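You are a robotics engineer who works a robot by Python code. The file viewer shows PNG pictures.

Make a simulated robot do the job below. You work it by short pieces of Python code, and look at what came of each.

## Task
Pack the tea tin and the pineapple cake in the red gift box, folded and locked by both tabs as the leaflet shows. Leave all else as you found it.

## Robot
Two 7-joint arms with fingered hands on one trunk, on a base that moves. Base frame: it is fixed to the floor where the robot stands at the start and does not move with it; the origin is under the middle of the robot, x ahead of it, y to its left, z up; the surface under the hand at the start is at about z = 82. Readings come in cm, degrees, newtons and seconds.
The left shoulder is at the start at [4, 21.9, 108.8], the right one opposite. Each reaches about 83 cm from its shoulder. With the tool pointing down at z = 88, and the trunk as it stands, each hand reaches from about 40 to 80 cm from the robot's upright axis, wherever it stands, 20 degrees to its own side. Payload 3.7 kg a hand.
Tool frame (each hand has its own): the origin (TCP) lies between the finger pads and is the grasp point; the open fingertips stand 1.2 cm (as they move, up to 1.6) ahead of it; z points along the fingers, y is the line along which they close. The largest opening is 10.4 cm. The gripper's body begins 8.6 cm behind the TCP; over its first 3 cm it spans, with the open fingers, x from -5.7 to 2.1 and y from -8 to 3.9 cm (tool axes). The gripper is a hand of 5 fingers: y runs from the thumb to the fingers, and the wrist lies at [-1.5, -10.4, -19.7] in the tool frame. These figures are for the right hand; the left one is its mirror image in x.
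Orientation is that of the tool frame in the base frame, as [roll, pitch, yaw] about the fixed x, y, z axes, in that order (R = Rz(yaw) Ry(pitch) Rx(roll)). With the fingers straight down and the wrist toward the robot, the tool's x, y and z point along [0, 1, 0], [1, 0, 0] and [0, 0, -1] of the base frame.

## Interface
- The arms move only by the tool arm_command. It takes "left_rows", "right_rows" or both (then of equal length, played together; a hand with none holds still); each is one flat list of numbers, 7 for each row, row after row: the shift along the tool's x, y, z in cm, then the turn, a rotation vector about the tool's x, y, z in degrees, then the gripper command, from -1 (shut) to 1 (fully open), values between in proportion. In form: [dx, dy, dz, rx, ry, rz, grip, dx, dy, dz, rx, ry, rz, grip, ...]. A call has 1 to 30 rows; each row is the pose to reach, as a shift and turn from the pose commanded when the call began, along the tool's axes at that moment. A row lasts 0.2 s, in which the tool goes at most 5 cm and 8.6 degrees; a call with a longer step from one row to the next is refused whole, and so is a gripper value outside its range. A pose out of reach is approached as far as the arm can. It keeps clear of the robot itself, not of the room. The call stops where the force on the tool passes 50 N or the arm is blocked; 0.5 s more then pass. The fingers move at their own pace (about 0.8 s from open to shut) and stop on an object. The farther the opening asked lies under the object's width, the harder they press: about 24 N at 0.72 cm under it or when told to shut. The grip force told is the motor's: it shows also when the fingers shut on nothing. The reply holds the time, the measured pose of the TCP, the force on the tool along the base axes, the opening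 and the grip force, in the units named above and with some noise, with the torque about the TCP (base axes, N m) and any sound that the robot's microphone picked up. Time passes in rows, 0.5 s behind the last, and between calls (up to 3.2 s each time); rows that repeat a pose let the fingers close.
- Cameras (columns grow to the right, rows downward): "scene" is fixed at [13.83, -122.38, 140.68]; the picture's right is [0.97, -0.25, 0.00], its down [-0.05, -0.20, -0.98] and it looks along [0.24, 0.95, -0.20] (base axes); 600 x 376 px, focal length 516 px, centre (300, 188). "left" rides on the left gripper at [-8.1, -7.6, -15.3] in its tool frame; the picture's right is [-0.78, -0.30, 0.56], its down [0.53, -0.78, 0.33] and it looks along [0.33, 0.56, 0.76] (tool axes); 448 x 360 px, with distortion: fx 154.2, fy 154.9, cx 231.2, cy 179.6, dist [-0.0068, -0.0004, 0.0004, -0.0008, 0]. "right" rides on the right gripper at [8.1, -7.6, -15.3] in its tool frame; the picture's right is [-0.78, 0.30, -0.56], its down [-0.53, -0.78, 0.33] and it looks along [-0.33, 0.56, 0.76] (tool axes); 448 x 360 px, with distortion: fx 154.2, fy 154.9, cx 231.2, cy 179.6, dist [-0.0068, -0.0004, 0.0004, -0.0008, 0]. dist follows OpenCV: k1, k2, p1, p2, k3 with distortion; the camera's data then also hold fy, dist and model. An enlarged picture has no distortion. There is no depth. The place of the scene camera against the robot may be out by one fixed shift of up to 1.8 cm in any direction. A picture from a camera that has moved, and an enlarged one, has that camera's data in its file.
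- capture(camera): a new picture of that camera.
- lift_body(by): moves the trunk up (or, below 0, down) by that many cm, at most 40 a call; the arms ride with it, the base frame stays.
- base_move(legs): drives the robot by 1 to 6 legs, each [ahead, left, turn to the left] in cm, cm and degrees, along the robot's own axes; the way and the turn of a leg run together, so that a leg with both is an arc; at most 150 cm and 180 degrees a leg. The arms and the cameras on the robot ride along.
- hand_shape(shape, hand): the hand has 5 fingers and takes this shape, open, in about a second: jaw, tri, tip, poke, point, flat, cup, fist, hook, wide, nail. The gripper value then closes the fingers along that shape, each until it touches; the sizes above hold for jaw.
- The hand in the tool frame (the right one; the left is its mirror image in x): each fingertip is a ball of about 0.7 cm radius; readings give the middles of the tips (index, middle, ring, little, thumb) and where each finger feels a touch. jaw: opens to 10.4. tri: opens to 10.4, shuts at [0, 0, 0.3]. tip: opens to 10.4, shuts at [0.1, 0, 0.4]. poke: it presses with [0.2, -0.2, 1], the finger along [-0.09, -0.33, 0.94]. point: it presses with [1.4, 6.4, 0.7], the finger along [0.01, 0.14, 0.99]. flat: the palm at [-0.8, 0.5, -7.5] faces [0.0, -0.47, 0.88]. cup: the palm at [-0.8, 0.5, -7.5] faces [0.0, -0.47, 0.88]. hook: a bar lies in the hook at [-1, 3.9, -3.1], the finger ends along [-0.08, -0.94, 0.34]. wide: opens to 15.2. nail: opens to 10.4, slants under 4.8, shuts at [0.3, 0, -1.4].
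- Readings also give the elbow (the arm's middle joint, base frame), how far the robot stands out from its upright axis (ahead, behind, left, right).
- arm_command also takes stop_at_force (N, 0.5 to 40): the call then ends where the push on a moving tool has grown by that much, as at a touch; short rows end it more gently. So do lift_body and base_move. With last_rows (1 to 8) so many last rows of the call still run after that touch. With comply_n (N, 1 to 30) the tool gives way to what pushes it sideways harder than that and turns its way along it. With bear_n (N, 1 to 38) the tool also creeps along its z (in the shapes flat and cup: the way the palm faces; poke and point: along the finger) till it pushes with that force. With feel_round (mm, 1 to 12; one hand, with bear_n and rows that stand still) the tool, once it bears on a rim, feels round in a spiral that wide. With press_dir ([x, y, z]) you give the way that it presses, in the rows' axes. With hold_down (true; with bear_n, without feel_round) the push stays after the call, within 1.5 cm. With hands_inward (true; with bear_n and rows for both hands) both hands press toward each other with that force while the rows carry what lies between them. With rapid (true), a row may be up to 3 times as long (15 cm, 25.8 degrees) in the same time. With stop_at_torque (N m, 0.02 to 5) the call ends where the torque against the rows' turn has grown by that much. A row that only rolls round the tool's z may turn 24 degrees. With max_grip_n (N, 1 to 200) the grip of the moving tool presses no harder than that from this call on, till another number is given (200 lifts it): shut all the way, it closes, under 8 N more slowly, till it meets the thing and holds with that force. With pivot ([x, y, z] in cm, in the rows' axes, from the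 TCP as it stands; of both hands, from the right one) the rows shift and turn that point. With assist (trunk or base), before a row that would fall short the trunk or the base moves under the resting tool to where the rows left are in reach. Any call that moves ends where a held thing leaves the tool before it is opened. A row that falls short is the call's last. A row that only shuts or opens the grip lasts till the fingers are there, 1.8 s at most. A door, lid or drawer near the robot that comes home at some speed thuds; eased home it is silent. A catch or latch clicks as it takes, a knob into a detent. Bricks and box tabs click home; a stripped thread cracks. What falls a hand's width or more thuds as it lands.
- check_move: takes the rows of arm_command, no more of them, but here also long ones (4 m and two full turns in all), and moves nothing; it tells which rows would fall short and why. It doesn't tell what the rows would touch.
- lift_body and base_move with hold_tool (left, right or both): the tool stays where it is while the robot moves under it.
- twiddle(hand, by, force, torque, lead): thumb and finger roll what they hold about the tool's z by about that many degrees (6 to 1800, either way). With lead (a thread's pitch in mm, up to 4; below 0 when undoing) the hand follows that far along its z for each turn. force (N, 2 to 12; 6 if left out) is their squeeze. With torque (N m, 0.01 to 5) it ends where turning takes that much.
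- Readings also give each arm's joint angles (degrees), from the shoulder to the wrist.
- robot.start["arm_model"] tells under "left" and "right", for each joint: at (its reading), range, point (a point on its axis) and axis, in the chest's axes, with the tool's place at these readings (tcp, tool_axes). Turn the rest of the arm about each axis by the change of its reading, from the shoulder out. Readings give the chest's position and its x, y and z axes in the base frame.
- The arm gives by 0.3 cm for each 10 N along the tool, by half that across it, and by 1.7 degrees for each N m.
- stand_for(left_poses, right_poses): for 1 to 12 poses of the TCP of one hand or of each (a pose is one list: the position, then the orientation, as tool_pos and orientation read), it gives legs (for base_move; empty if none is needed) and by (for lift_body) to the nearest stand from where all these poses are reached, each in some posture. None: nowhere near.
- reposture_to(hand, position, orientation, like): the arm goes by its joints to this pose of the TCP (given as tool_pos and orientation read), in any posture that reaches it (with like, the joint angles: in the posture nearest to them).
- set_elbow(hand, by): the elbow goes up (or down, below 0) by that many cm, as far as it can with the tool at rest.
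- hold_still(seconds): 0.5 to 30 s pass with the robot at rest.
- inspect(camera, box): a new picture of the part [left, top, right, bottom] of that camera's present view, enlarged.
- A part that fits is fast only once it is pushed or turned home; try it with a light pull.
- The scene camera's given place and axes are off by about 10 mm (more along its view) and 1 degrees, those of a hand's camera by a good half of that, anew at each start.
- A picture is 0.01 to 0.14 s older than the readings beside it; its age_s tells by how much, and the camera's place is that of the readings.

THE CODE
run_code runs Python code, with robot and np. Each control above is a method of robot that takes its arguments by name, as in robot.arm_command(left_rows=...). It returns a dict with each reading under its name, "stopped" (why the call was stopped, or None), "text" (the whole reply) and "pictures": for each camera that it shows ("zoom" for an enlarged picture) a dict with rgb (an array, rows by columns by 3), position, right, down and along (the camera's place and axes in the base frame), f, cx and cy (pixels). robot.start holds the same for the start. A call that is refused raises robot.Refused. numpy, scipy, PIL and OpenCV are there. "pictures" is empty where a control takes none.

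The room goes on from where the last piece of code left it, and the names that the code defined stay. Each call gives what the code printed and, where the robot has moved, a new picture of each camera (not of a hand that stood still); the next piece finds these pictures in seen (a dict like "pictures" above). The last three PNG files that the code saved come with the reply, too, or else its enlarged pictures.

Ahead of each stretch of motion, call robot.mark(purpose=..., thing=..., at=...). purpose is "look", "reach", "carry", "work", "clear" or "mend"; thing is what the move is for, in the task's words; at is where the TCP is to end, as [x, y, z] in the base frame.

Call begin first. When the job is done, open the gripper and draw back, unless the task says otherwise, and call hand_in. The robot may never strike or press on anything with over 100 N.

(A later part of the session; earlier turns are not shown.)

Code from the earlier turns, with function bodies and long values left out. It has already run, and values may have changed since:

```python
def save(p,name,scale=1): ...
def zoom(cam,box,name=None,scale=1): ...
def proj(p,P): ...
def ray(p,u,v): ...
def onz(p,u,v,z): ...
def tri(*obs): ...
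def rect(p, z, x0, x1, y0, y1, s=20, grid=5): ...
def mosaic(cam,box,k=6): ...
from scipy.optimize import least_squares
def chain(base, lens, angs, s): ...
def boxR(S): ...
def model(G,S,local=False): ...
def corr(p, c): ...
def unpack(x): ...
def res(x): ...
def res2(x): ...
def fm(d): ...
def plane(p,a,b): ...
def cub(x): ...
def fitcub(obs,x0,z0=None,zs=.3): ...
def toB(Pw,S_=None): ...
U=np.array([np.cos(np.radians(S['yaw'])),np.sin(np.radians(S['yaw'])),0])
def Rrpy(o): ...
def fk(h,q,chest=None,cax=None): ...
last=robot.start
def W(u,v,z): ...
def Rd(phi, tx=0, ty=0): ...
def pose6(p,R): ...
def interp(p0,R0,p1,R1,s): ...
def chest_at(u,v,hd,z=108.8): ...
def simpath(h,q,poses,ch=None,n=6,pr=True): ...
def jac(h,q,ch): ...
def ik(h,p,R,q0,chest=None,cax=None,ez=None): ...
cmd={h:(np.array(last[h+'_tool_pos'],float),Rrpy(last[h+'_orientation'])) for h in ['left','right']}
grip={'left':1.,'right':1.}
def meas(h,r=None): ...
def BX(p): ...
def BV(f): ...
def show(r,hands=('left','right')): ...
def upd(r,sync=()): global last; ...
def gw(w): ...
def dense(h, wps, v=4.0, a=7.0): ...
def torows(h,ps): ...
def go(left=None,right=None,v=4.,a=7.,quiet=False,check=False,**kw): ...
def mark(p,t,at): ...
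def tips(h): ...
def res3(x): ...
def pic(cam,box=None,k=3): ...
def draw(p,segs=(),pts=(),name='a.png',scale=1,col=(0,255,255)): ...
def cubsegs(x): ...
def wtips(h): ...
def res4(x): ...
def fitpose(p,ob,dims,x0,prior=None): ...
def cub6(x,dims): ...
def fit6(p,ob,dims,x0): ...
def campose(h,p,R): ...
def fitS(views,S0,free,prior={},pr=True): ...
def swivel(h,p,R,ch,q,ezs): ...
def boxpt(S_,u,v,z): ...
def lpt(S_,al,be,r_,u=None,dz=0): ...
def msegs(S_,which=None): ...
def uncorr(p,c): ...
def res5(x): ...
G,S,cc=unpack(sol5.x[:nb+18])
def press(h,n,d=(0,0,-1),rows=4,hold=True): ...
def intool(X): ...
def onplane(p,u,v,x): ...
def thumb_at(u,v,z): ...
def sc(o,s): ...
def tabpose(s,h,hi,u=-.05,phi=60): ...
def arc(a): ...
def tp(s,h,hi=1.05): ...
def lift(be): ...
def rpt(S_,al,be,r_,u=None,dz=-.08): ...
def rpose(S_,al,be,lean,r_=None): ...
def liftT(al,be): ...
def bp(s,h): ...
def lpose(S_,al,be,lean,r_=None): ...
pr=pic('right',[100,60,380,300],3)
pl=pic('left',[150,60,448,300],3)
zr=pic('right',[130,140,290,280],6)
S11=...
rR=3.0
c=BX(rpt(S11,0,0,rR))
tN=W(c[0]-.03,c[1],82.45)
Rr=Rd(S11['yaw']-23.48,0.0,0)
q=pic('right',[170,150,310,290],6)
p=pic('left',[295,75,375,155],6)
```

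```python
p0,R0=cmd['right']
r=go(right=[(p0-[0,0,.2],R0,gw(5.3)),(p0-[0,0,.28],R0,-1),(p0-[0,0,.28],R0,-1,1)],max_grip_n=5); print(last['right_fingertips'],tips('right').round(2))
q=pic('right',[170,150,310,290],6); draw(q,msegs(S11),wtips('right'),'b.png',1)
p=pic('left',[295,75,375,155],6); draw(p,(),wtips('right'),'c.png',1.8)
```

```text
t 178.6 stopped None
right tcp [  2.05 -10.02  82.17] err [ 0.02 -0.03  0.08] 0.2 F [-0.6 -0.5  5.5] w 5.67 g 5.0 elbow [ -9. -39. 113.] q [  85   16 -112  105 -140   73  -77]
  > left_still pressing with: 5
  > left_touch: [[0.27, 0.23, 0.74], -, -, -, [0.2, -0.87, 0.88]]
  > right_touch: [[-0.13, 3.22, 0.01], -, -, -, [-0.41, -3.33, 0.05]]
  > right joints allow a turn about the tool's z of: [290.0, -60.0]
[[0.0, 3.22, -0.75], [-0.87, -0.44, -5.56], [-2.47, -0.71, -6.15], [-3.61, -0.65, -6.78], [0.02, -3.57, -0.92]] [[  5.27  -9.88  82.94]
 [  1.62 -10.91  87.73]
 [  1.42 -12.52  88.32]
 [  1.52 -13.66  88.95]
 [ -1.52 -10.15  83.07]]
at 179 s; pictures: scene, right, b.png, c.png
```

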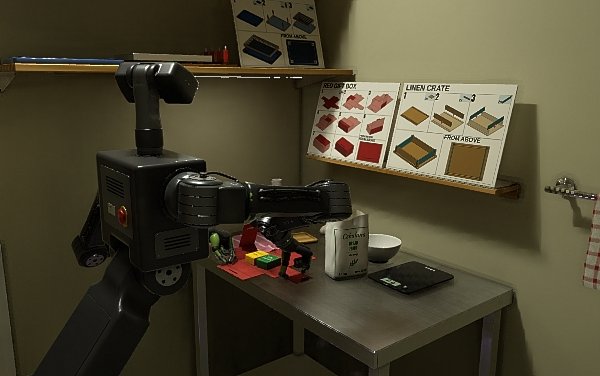

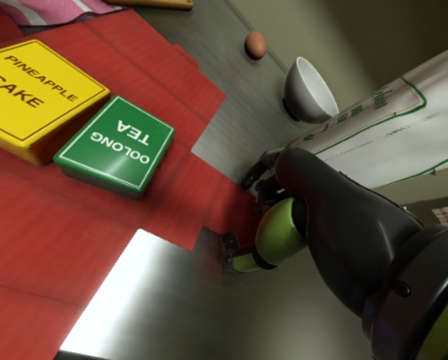

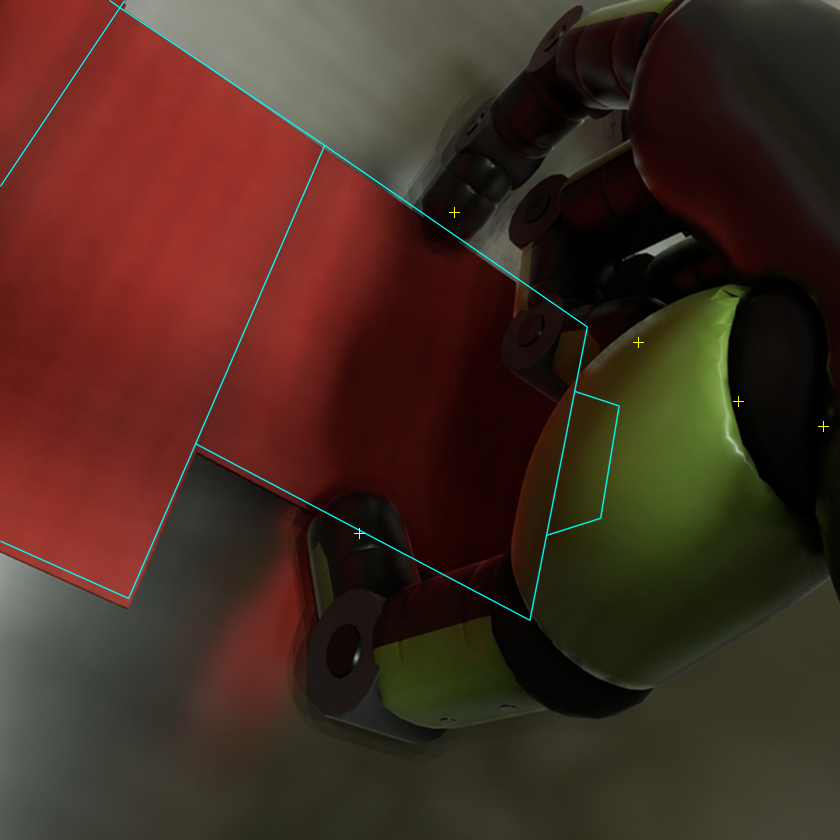

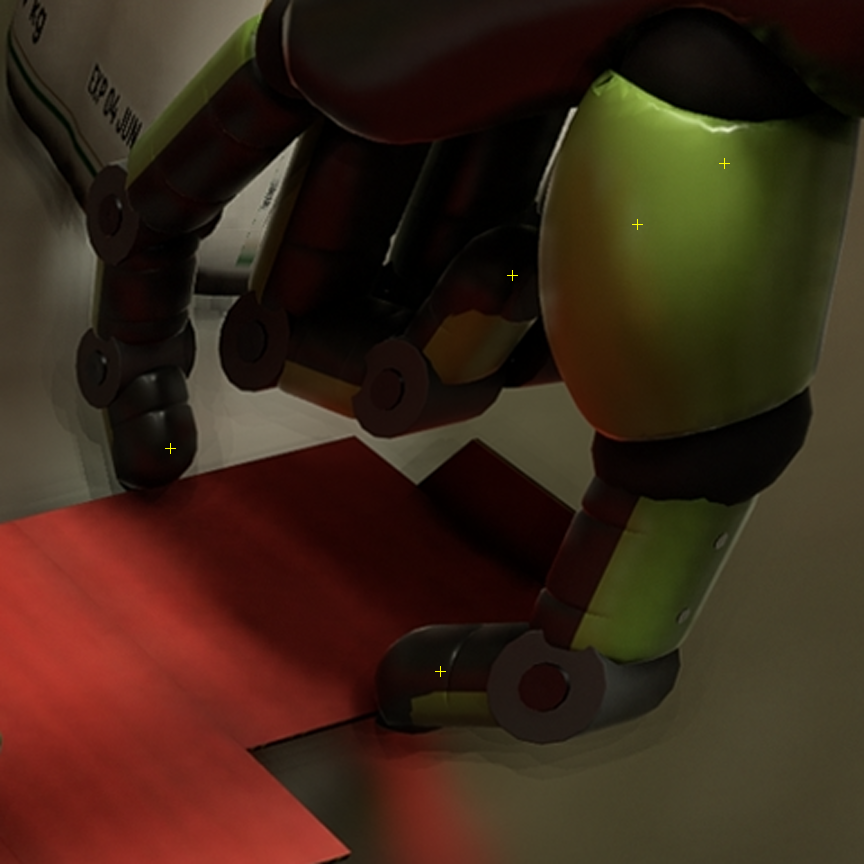

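```python
p,R=meas('right'); cmd['right']=(p-[0,0,.3],cmd['right'][1])
offR=R.T@(rpt(S11,0,0,rR)-p); print(offR.round(2)); offR=np.array([offR[0],offR[1],0.05])
W_=[(*rpose(S11,al,be,-(al+be)*.97),None,1) for al,be in [(2,1),(5,2.7),(9,5),(13,7),(17,9.3),(21,11.5),(25,13.5),(28,15),(30.5,16.5)]]
mark('work','right wall and flap of the red gift box',W_[-1][0])
r=go(right=W_)
pr=pic('right',[60,60,380,330],3); pl=pic('left',[150,60,448,300],3)
S12=dict(S11,rw=30.5,rf=16.5)
draw(pr,msegs(S12),name='a.png'); draw(pl,msegs(S12),name='b.png')
```

```text
[ 0.06 -0.1   0.06]
t 180.9 stopped None
right tcp [ 1.92 -8.47 86.68] err [-0.07 -0.05 -0.15] 0.3 F [ 0.5 -0.6 -0.1] w 5.67 g 5.0 elbow [-10. -24. 111.] q [  82  -13 -110   77 -134  111 -107]
  > left_still pressing with: 5
  > left_touch: [[0.14, 0.25, 0.68], -, -, -, [0.14, -1.01, 0.88]]
  > right_touch: [[-0.49, 3.15, 0.09], -, -, -, [-0.44, -3.24, 0.1]]
  > right joints allow a turn about the tool's z of: [20.0, -60.0]
at 181 s; pictures: scene, right, a.png, b.png
```

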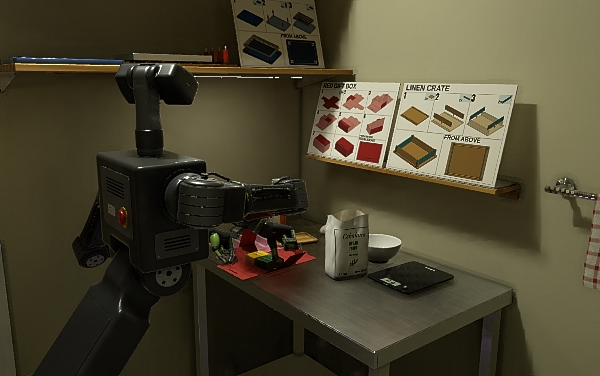

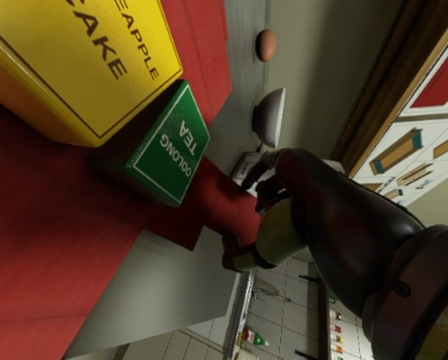

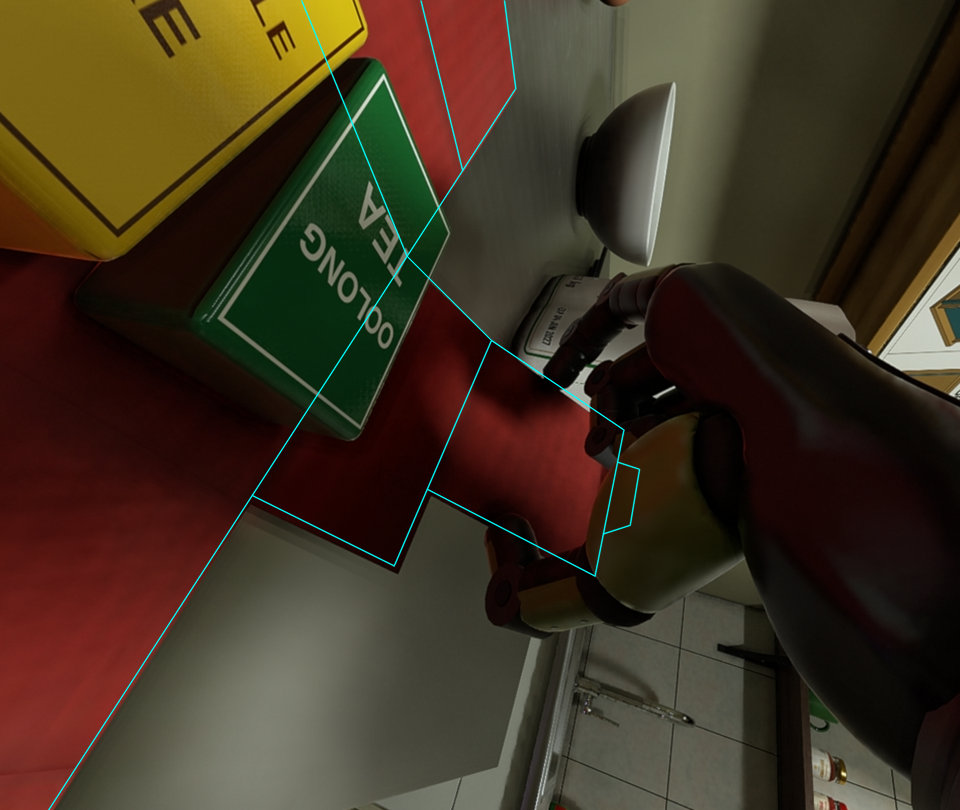

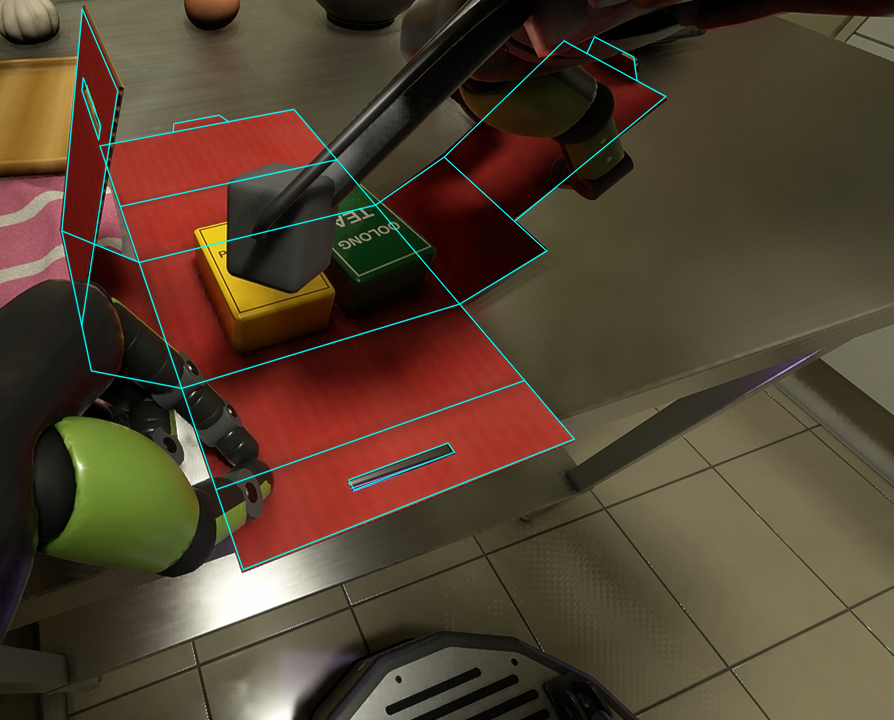

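```python
W_=[(*rpose(S11,al,be,-(al+be)*.97),None,1) for al,be in [(27.5,14.8),(23.5,12.6),(19.5,10.5),(17,9)]]
mark('clear','right flap of the red gift box',W_[-1][0])
r=go(right=W_)
r=upd(robot.hand_shape(shape='tip',hand='right')); grip['right']=1; cmd['right']=meas('right'); show(r,['right'])
pr=pic('right',[100,100,330,300],4); pl=pic('left',[250,60,410,190],5)
S12=dict(S11,rw=13,rf=7)
draw(pr,msegs(S12),name='a.png'); draw(pl,msegs(S12),name='b.png')
```

```text
t 182.0 stopped None
right tcp [ 1.94 -9.43 84.84] err [-0.09  0.09 -0.06] 0.3 F [ 0.1 -0.1 -0.8] w 5.65 g 4.5 elbow [ -9. -32. 109.] q [  78    2 -101   93 -140  102  -98]
  > left_still pressing with: 5
  > left_touch: [[0.12, 0.28, 0.72], -, -, -, [0.18, -0.99, 0.91]]
  > right_touch: [[-0.23, 3.12, -0.1], -, -, -, [-0.34, -3.33, 0.11]]
  > right joints allow a turn about the tool's z of: [60.0, -60.0]
t 182.9 stopped None
right tcp [ 1.92 -9.42 84.82] err [0. 0. 0.] 0.0 F [-0.2  0.3  1. ] w 9.26 g 0.0 elbow [ -9. -32. 109.] q [  78    2 -101   93 -140  102  -98]
  > left_still pressing with: 5
  > left_touch: [[0.25, 0.17, 0.78], -, -, -, [0.19, -0.97, 0.9]]
at 188 s; pictures: scene, right, a.png, b.png
```

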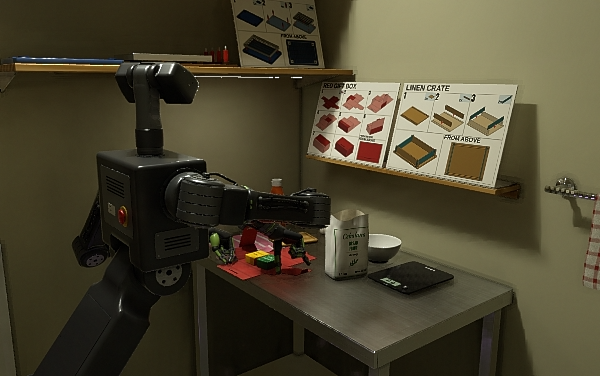

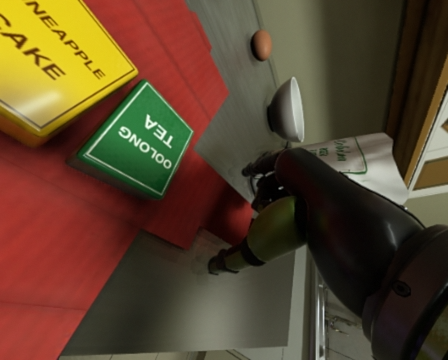

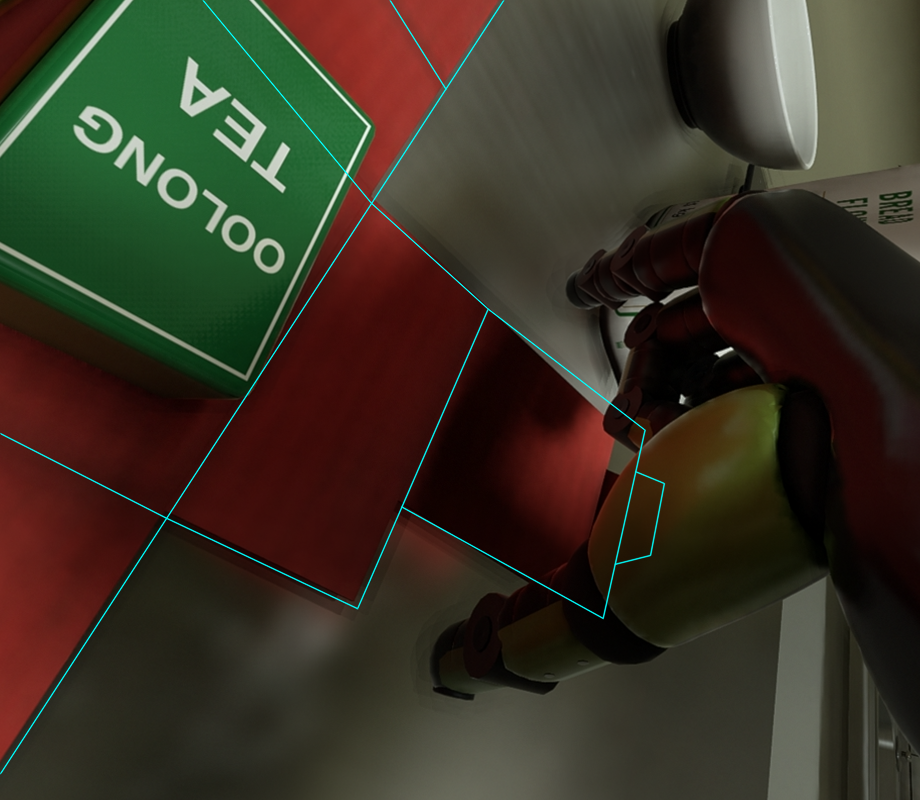

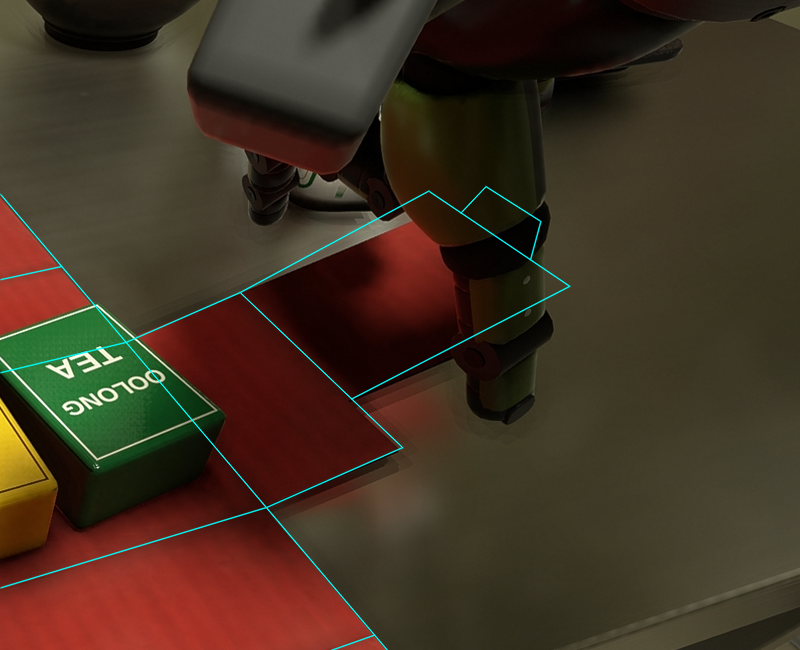

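```python
zs=pic('scene',[255,240,325,295],6); P_=model(G,dict(S11,rw=12,rf=0))
draw(zs,msegs(dict(S11,rw=12,rf=0)),name='c.png',scale=2)
# points on flap edges as line constraints
def edgefit(S0,free,pts,lines):
    def f(x):
        S_=dict(S0); S_.update(zip(free,x)); P=model(G,S_); r=[]
        for p,o,sg in pts:
            ks=list(o); r+=list(((proj(p,[P[k] for k in ks])-np.array([o[k] for k in ks]))/sg).ravel())
        for p,k1,k2,q,sg in lines:
            a,b=proj(p,[P[k1],P[k2]]); d=(b-a)/np.linalg.norm(b-a); e=np.array(q)-a; r.append((d[0]*e[1]-d[1]*e[0])/sg)
        return r
    s=least_squares(f,[S0[k] for k in free],loss='soft_l1'); S_=dict(S0); S_.update(zip(free,s.x))
    print(' '.join('%s=%.2f'%(k,S_[k]) for k in free),'| centre',BX([S_['x'],S_['y'],S_['z']]).round(2),'turn %.1f'%(S_['yaw']-23.48),np.round(s.fun,1))
    return S_
S12=edgefit(dict(S11,rw=12,rf=0),['rw','rf'],[(pr,{'RWF':(356,603),'RWN':(402,507)},2),(pl,{'RWF':(402,449),'RWN':(353,400)},2)],[(pr,'RWB','RFB',(600,410),1.5),(pr,'RFB','RFF',(608,470),2),(pl,'RWB','RFB',(414,222),1.5),(pl,'RWN','RFF',(450,360),2)])
draw(pr,msegs(S12),name='a.png'); draw(pl,msegs(S12),name='b.png')
print(BX(rpt(S12,S12['rw'],S12['rf'],5.15)))
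```

```text
rw=12.44 rf=-1.15 | centre [ 0.15  5.34 82.2 ] turn 2.1 [ 0.3  2.7 -0.5  0.   0.1 -0.2 -0.8  0.  -2.8  0.8 -0.   0.6]
[  2.02222041 -11.91454838  84.14342937]
at 190 s; pictures: c.png, a.png, b.png
```

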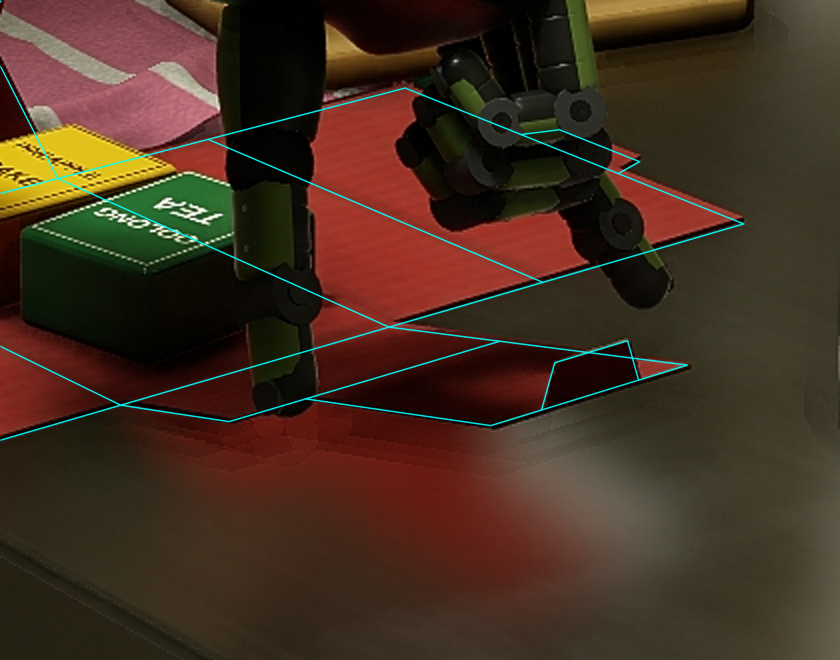

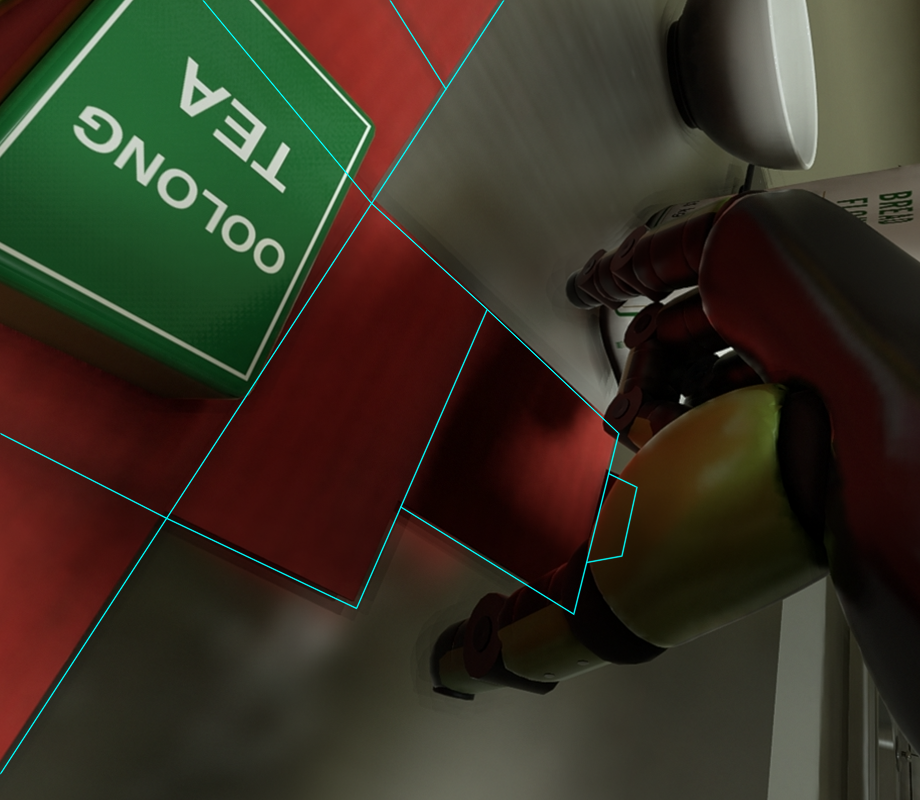

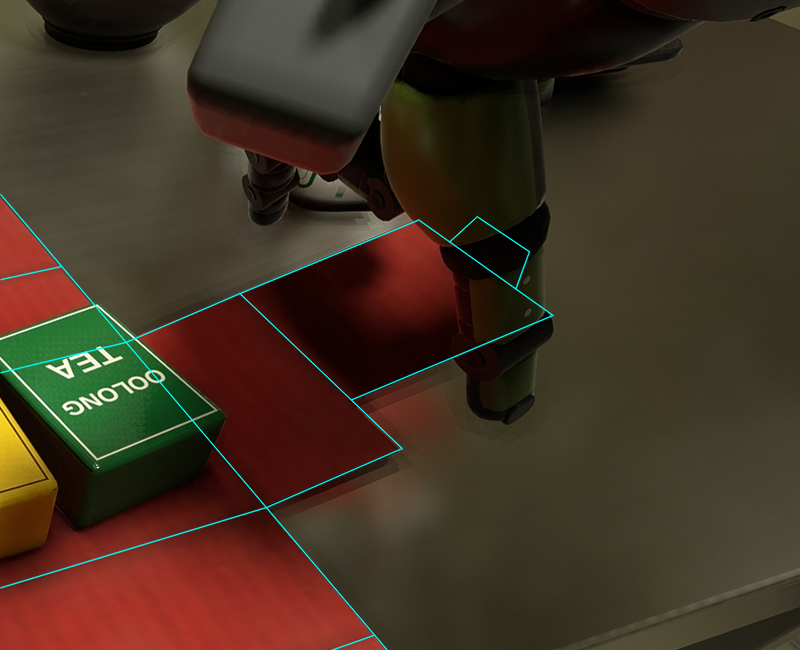

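```python
rR=5.4; offR=np.array([0.03,0,.35])
S12['rf']=-0.8
gR=rpose(S12,S12['rw'],S12['rf'],6); print(BX(gR[0]))
mark('reach','right flap of the red gift box',gR[0])
go(right=[(*gR,gw(7.5),1),(*gR,None,1)],max_grip_n=6); print(last['right_fingertips'],tips('right').round(2))
q=pic('right',[170,150,310,290],6); draw(q,msegs(S12),wtips('right'),'b.png',1)
p=pic('left',[305,65,385,145],6); draw(p,msegs(S12),wtips('right'),'c.png',1.8)
zs=pic('scene',[275,255,320,290],6); draw(zs,(),(),name='a.png',scale=3)
```

```text
[  2.03351085 -12.21985112  84.56981434]
t 192.4 stopped None
right tcp [  2.17 -12.31  84.74] err [ 0.14 -0.09  0.17] 0.4 F [-1.4  0.4 -0.4] w 7.71 g 0.0 elbow [-13. -46. 107.] q [  72   27  -93  111 -146   77  -89]
  > left_still pressing with: 5
  > left_touch: [[0.11, 0.17, 0.8], -, -, -, [0.22, -0.94, 0.91]]
  > right joints allow a turn about the tool's z of: [290.0, -60.0]
[[-0.01, 4.54, 0.37], [-0.83, -0.46, -4.72], [-2.51, -0.66, -5.49], [-3.62, -0.79, -6.16], [-0.01, -4.53, 0.24]] [[  6.71 -12.13  84.36]
 [  1.77 -13.65  89.35]
 [  1.63 -15.41  89.93]
 [  1.54 -16.58  90.48]
 [ -2.36 -12.44  84.52]]
at 192 s; pictures: scene, right, b.png, c.png, a.png
```

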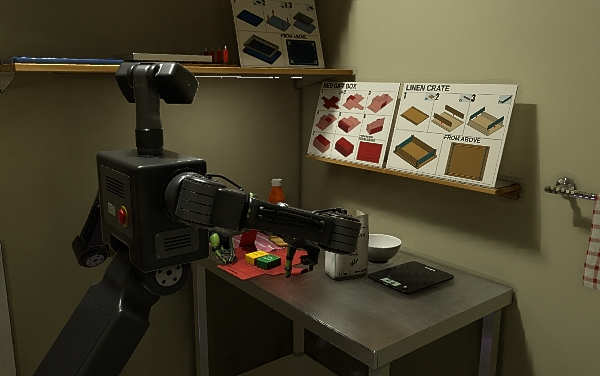

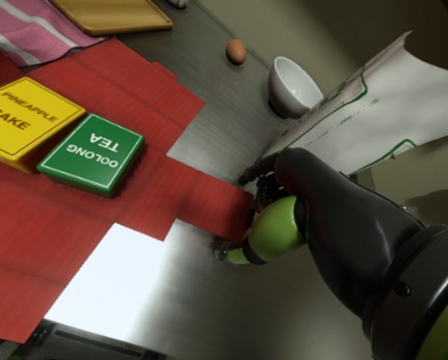

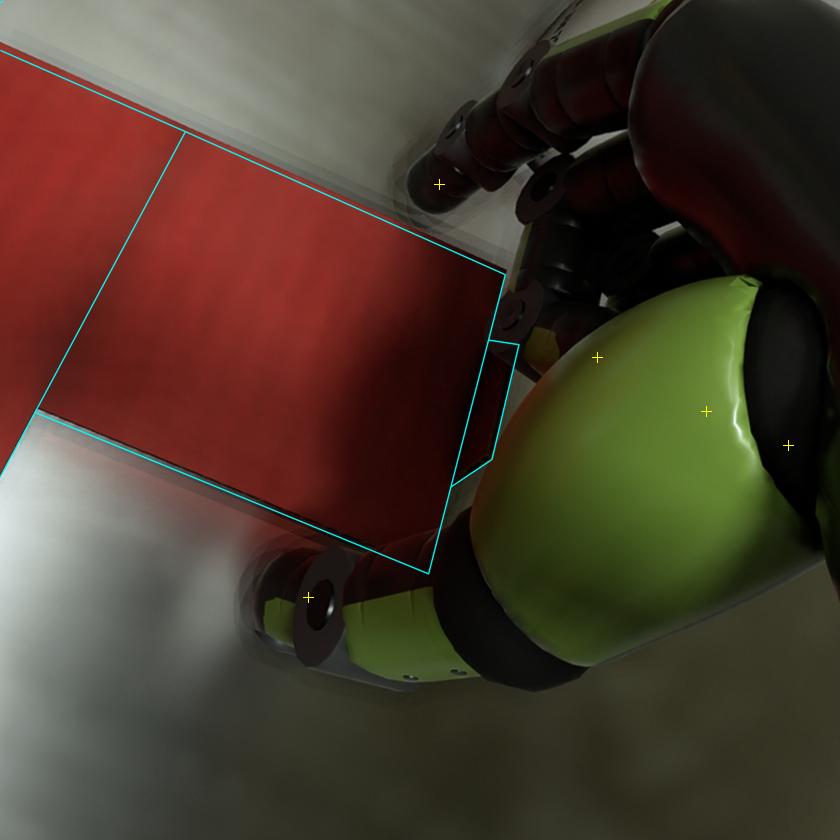

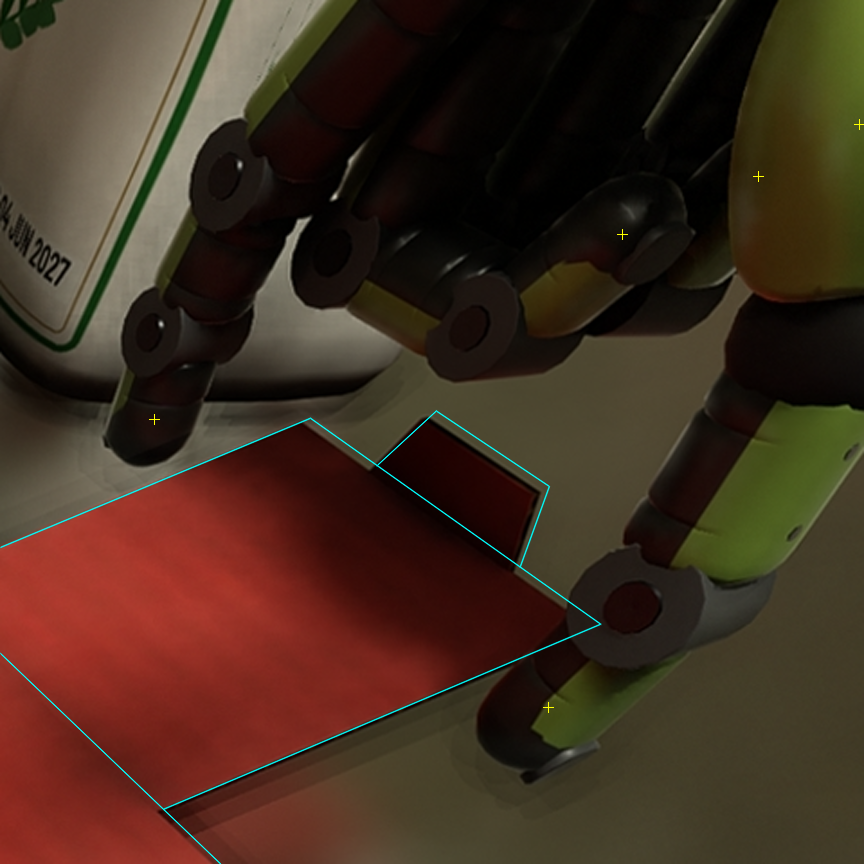

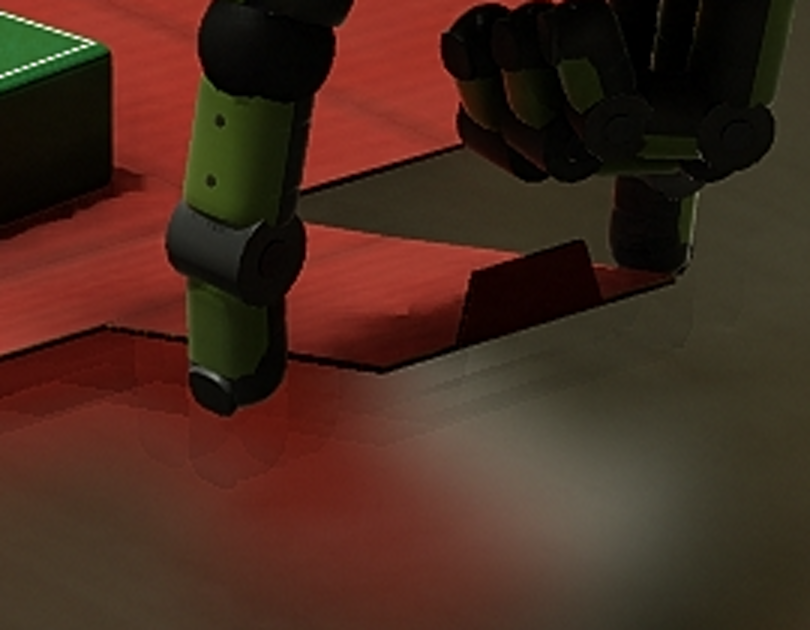

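```python
p0,R0=cmd['right']; cmd['right']=(p0+[0,0,.2]+U*.05,R0)   # the arm stands that much off its nominal pose
tg=gR[0]-[0,0,.1]+U*.05
mark('work','right flap of the red gift box',tg)
go(right=[(tg,R0,None,2)],quiet=True)
go(right=[(tg,R0,-1,1)],max_grip_n=6); print(last['right_fingertips'],tips('right').round(2))
q=pic('right',[170,150,310,290],6); draw(q,msegs(S12),wtips('right'),'b.png',1)
zs=pic('scene',[275,255,320,290],6); draw(zs,(),(),name='a.png',scale=3)
```

```text
t 194.4 stopped None
right tcp [  2.13 -12.38  84.33] err [ 0.05 -0.16 -0.14] 0.4 F [ 0.6 -0.1  0.1] w 5.91 g 5.9 elbow [-13. -45. 107.] q [  72   27  -94  111 -146   77  -89]
  > left_mean force: [-0.34, -0.23, 5.53]
  > left_still pressing with: 5
  > left_touch: [[0.21, 0.05, 0.69], -, -, -, [0.12, -0.82, 0.84]]
  > right_mean force: [0.11, 0.18, 0.09]
  > right_touch: [[0.14, 3.21, -0.6], [-1.15, 1.22, -2.64], -, -, [0.1, -3.25, -0.62]]
  > right joints allow a turn about the tool's z of: [320.0, -60.0]
[[0.02, 3.56, 0.4], [-0.93, -0.36, -5.28], [-2.5, -0.72, -6.05], [-3.62, -0.77, -6.5], [0.05, -3.81, 0.31]] [[  5.69 -12.2   83.92]
 [  1.84 -13.86  89.49]
 [  1.53 -15.52  90.09]
 [  1.52 -16.68  90.42]
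 [ -1.68 -12.42  84.04]]
at 195 s; pictures: scene, right, b.png, a.png
```

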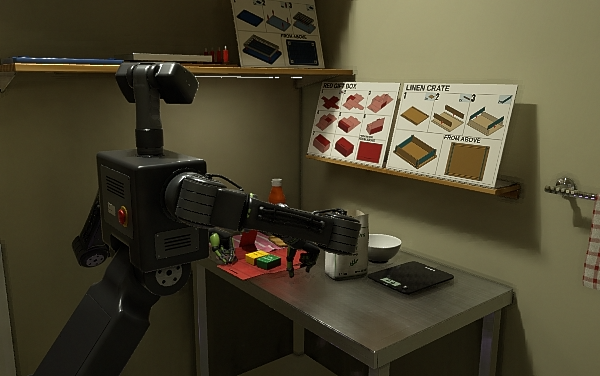

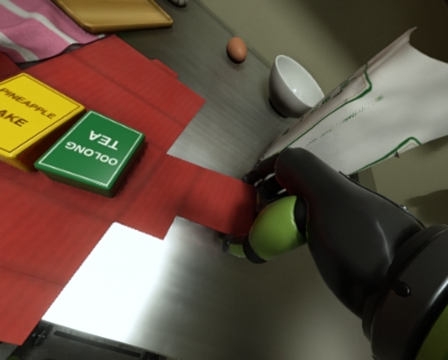

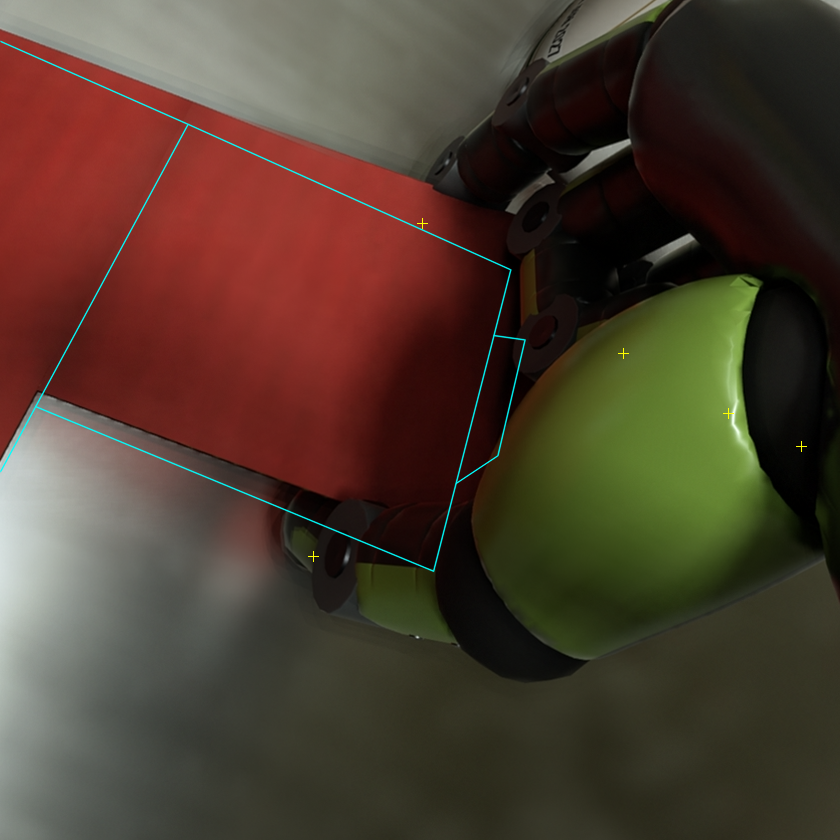

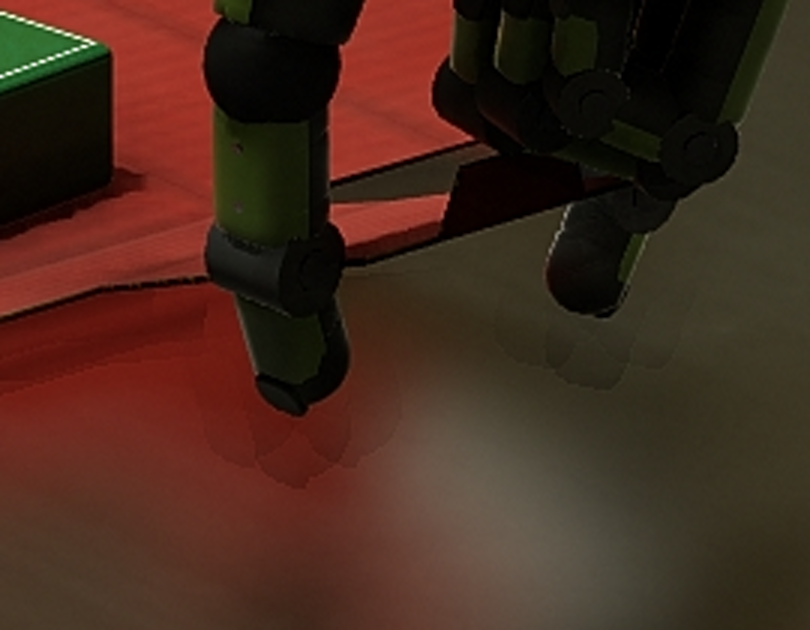

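```python
mark('mend','right flap of the red gift box',tg+[0,0,.18])
tg=tg+[0,0,.18]
go(right=[(tg,R0,gw(6.9),1),(tg,R0,gw(6.9),2)]); print(last['right_fingertips'],tips('right').round(2))
zs=pic('scene',[275,255,320,290],6); draw(zs,(),(),name='a.png',scale=3.5)
q=pic('right',[170,150,310,290],6); draw(q,msegs(S12),wtips('right'),'b.png',1)
p=pic('left',[305,65,385,145],6); draw(p,msegs(S12),wtips('right'),'c.png',1.8)
```

```text
t 196.5 stopped None
right tcp [  2.04 -12.33  84.45] err [-0.04 -0.11 -0.2 ] 0.4 F [ 0.8  0.3 -0.4] w 6.6 g 0.0 elbow [-13. -45. 107.] q [  72   27  -94  111 -146   77  -89]
  > left_mean force: [-0.43, -0.12, 5.68]
  > left_still pressing with: 5
  > left_touch: [[0.07, 0.1, 0.69], -, -, -, [0.2, -0.87, 0.93]]
  > right_mean force: [-0.04, -0.16, -0.36]
  > right joints allow a turn about the tool's z of: [290.0, -60.0]
[[-0.01, 4.18, 0.3], [-0.89, -0.29, -4.99], [-2.51, -0.67, -5.74], [-3.64, -0.87, -6.49], [0.02, -4.31, 0.25]] [[  6.22 -12.17  84.14]
 [  1.82 -13.74  89.32]
 [  1.49 -15.44  89.9 ]
 [  1.33 -16.65  90.53]
 [ -2.27 -12.42  84.22]]
at 196 s; pictures: scene, right, a.png, b.png, c.png
```

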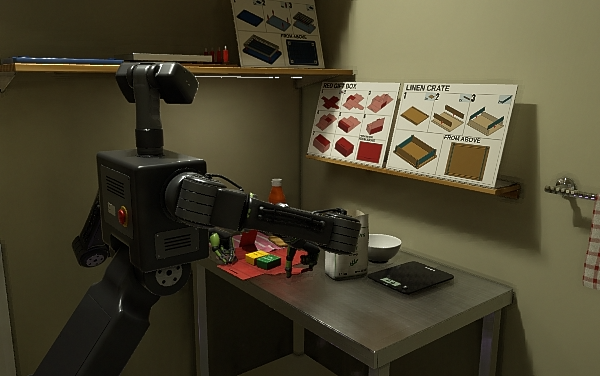

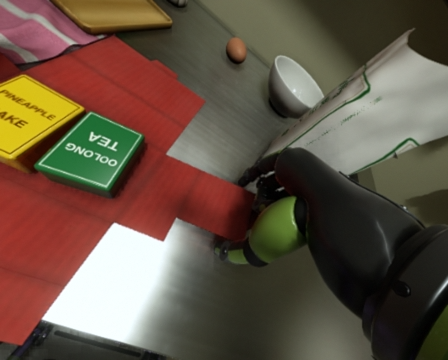

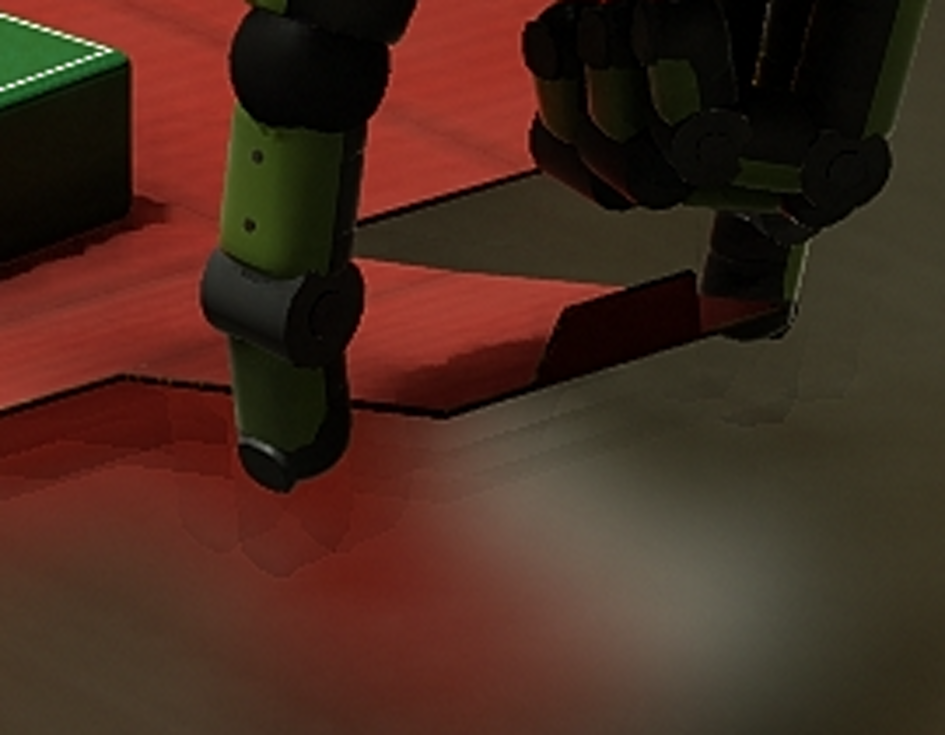

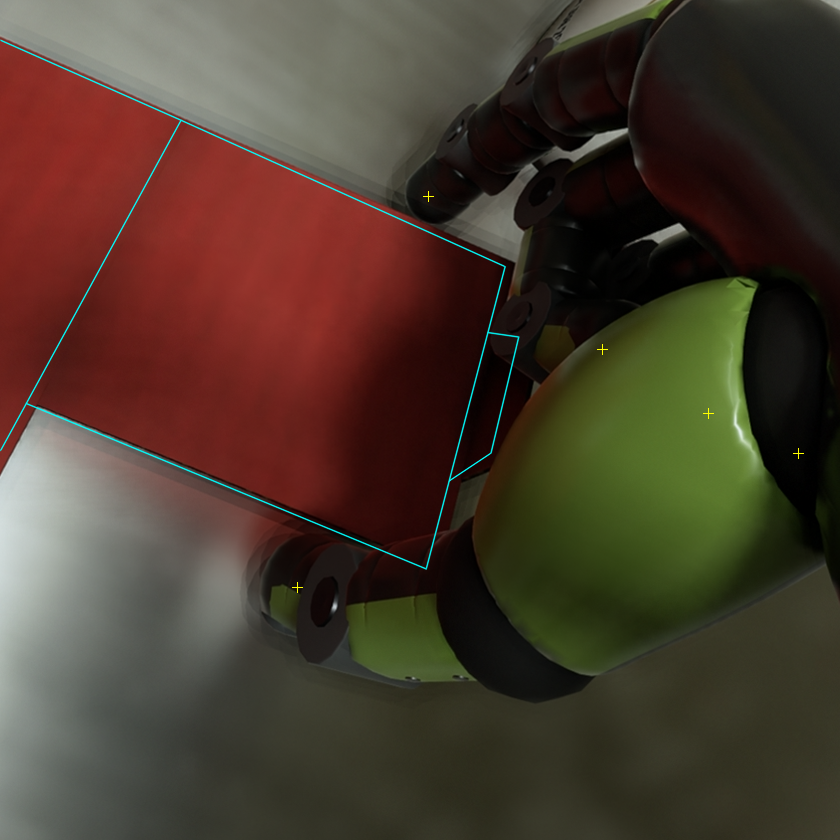

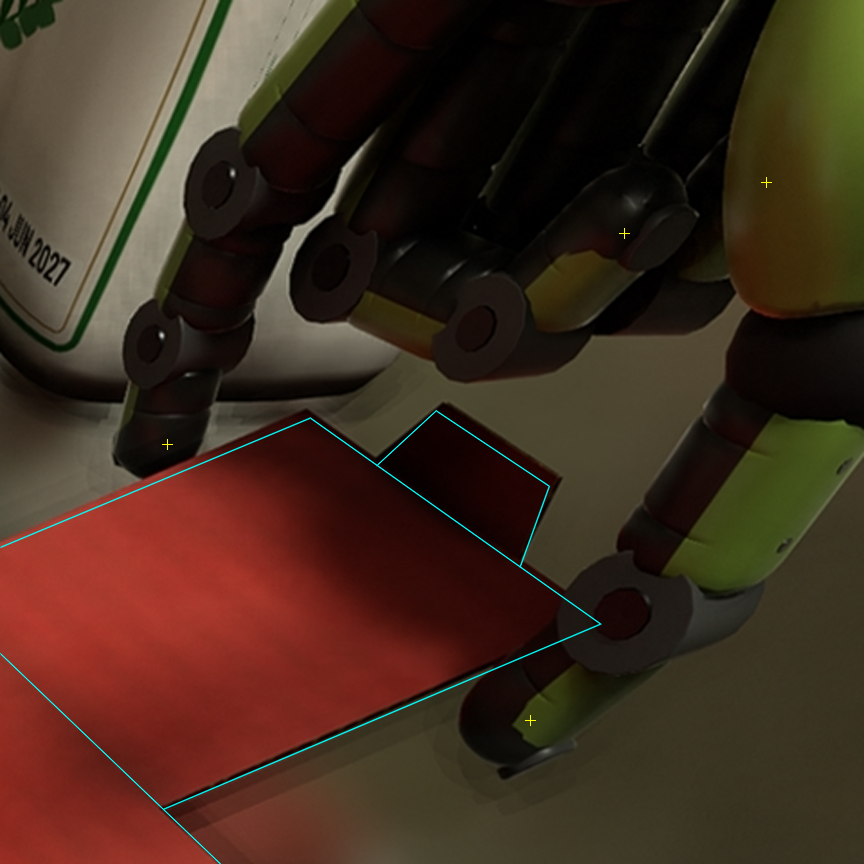

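```python
tg=tg+[0,0,.17]
mark('work','right flap of the red gift box',tg)
go(right=[(tg,R0,None,2)],quiet=True)
go(right=[(tg,R0,-1,1)],max_grip_n=4); print(last['right_fingertips'],tips('right').round(2))
zs=pic('scene',[275,255,320,290],6); draw(zs,(),(),name='a.png',scale=3.5)
p=pic('left',[305,65,385,145],6); draw(p,msegs(S12),wtips('right'),'c.png',1.8)
```

```text
t 198.3 stopped None
right tcp [  2.17 -12.23  84.65] err [ 0.09 -0.01 -0.17] 0.5 F [ 0.5 -0.8  0.2] w 5.97 g 3.6 elbow [-13. -45. 107.] q [  72   27  -93  111 -146   78  -89]
  > left_mean force: [-0.56, -0.22, 5.68]
  > left_still pressing with: 5
  > left_touch: [[0.08, 0.04, 0.82], -, -, -, [0.24, -1.0, 0.88]]
  > right_mean force: [0.19, 0.24, 0.04]
  > right_touch: [[-0.02, 3.25, 0.42], -, -, -, [0.02, -3.3, 0.31]]
  > right joints allow a turn about the tool's z of: [290.0, -60.0]
[[-0.02, 3.69, 0.35], [-0.9, -0.35, -5.1], [-2.47, -0.66, -5.99], [-3.59, -0.81, -6.62], [-0.04, -3.9, 0.28]] [[  5.86 -12.11  84.29]
 [  1.87 -13.67  89.63]
 [  1.61 -15.33  90.35]
 [  1.5  -16.51  90.86]
 [ -1.73 -12.35  84.37]]
at 198 s; pictures: scene, right, a.png, c.png
```

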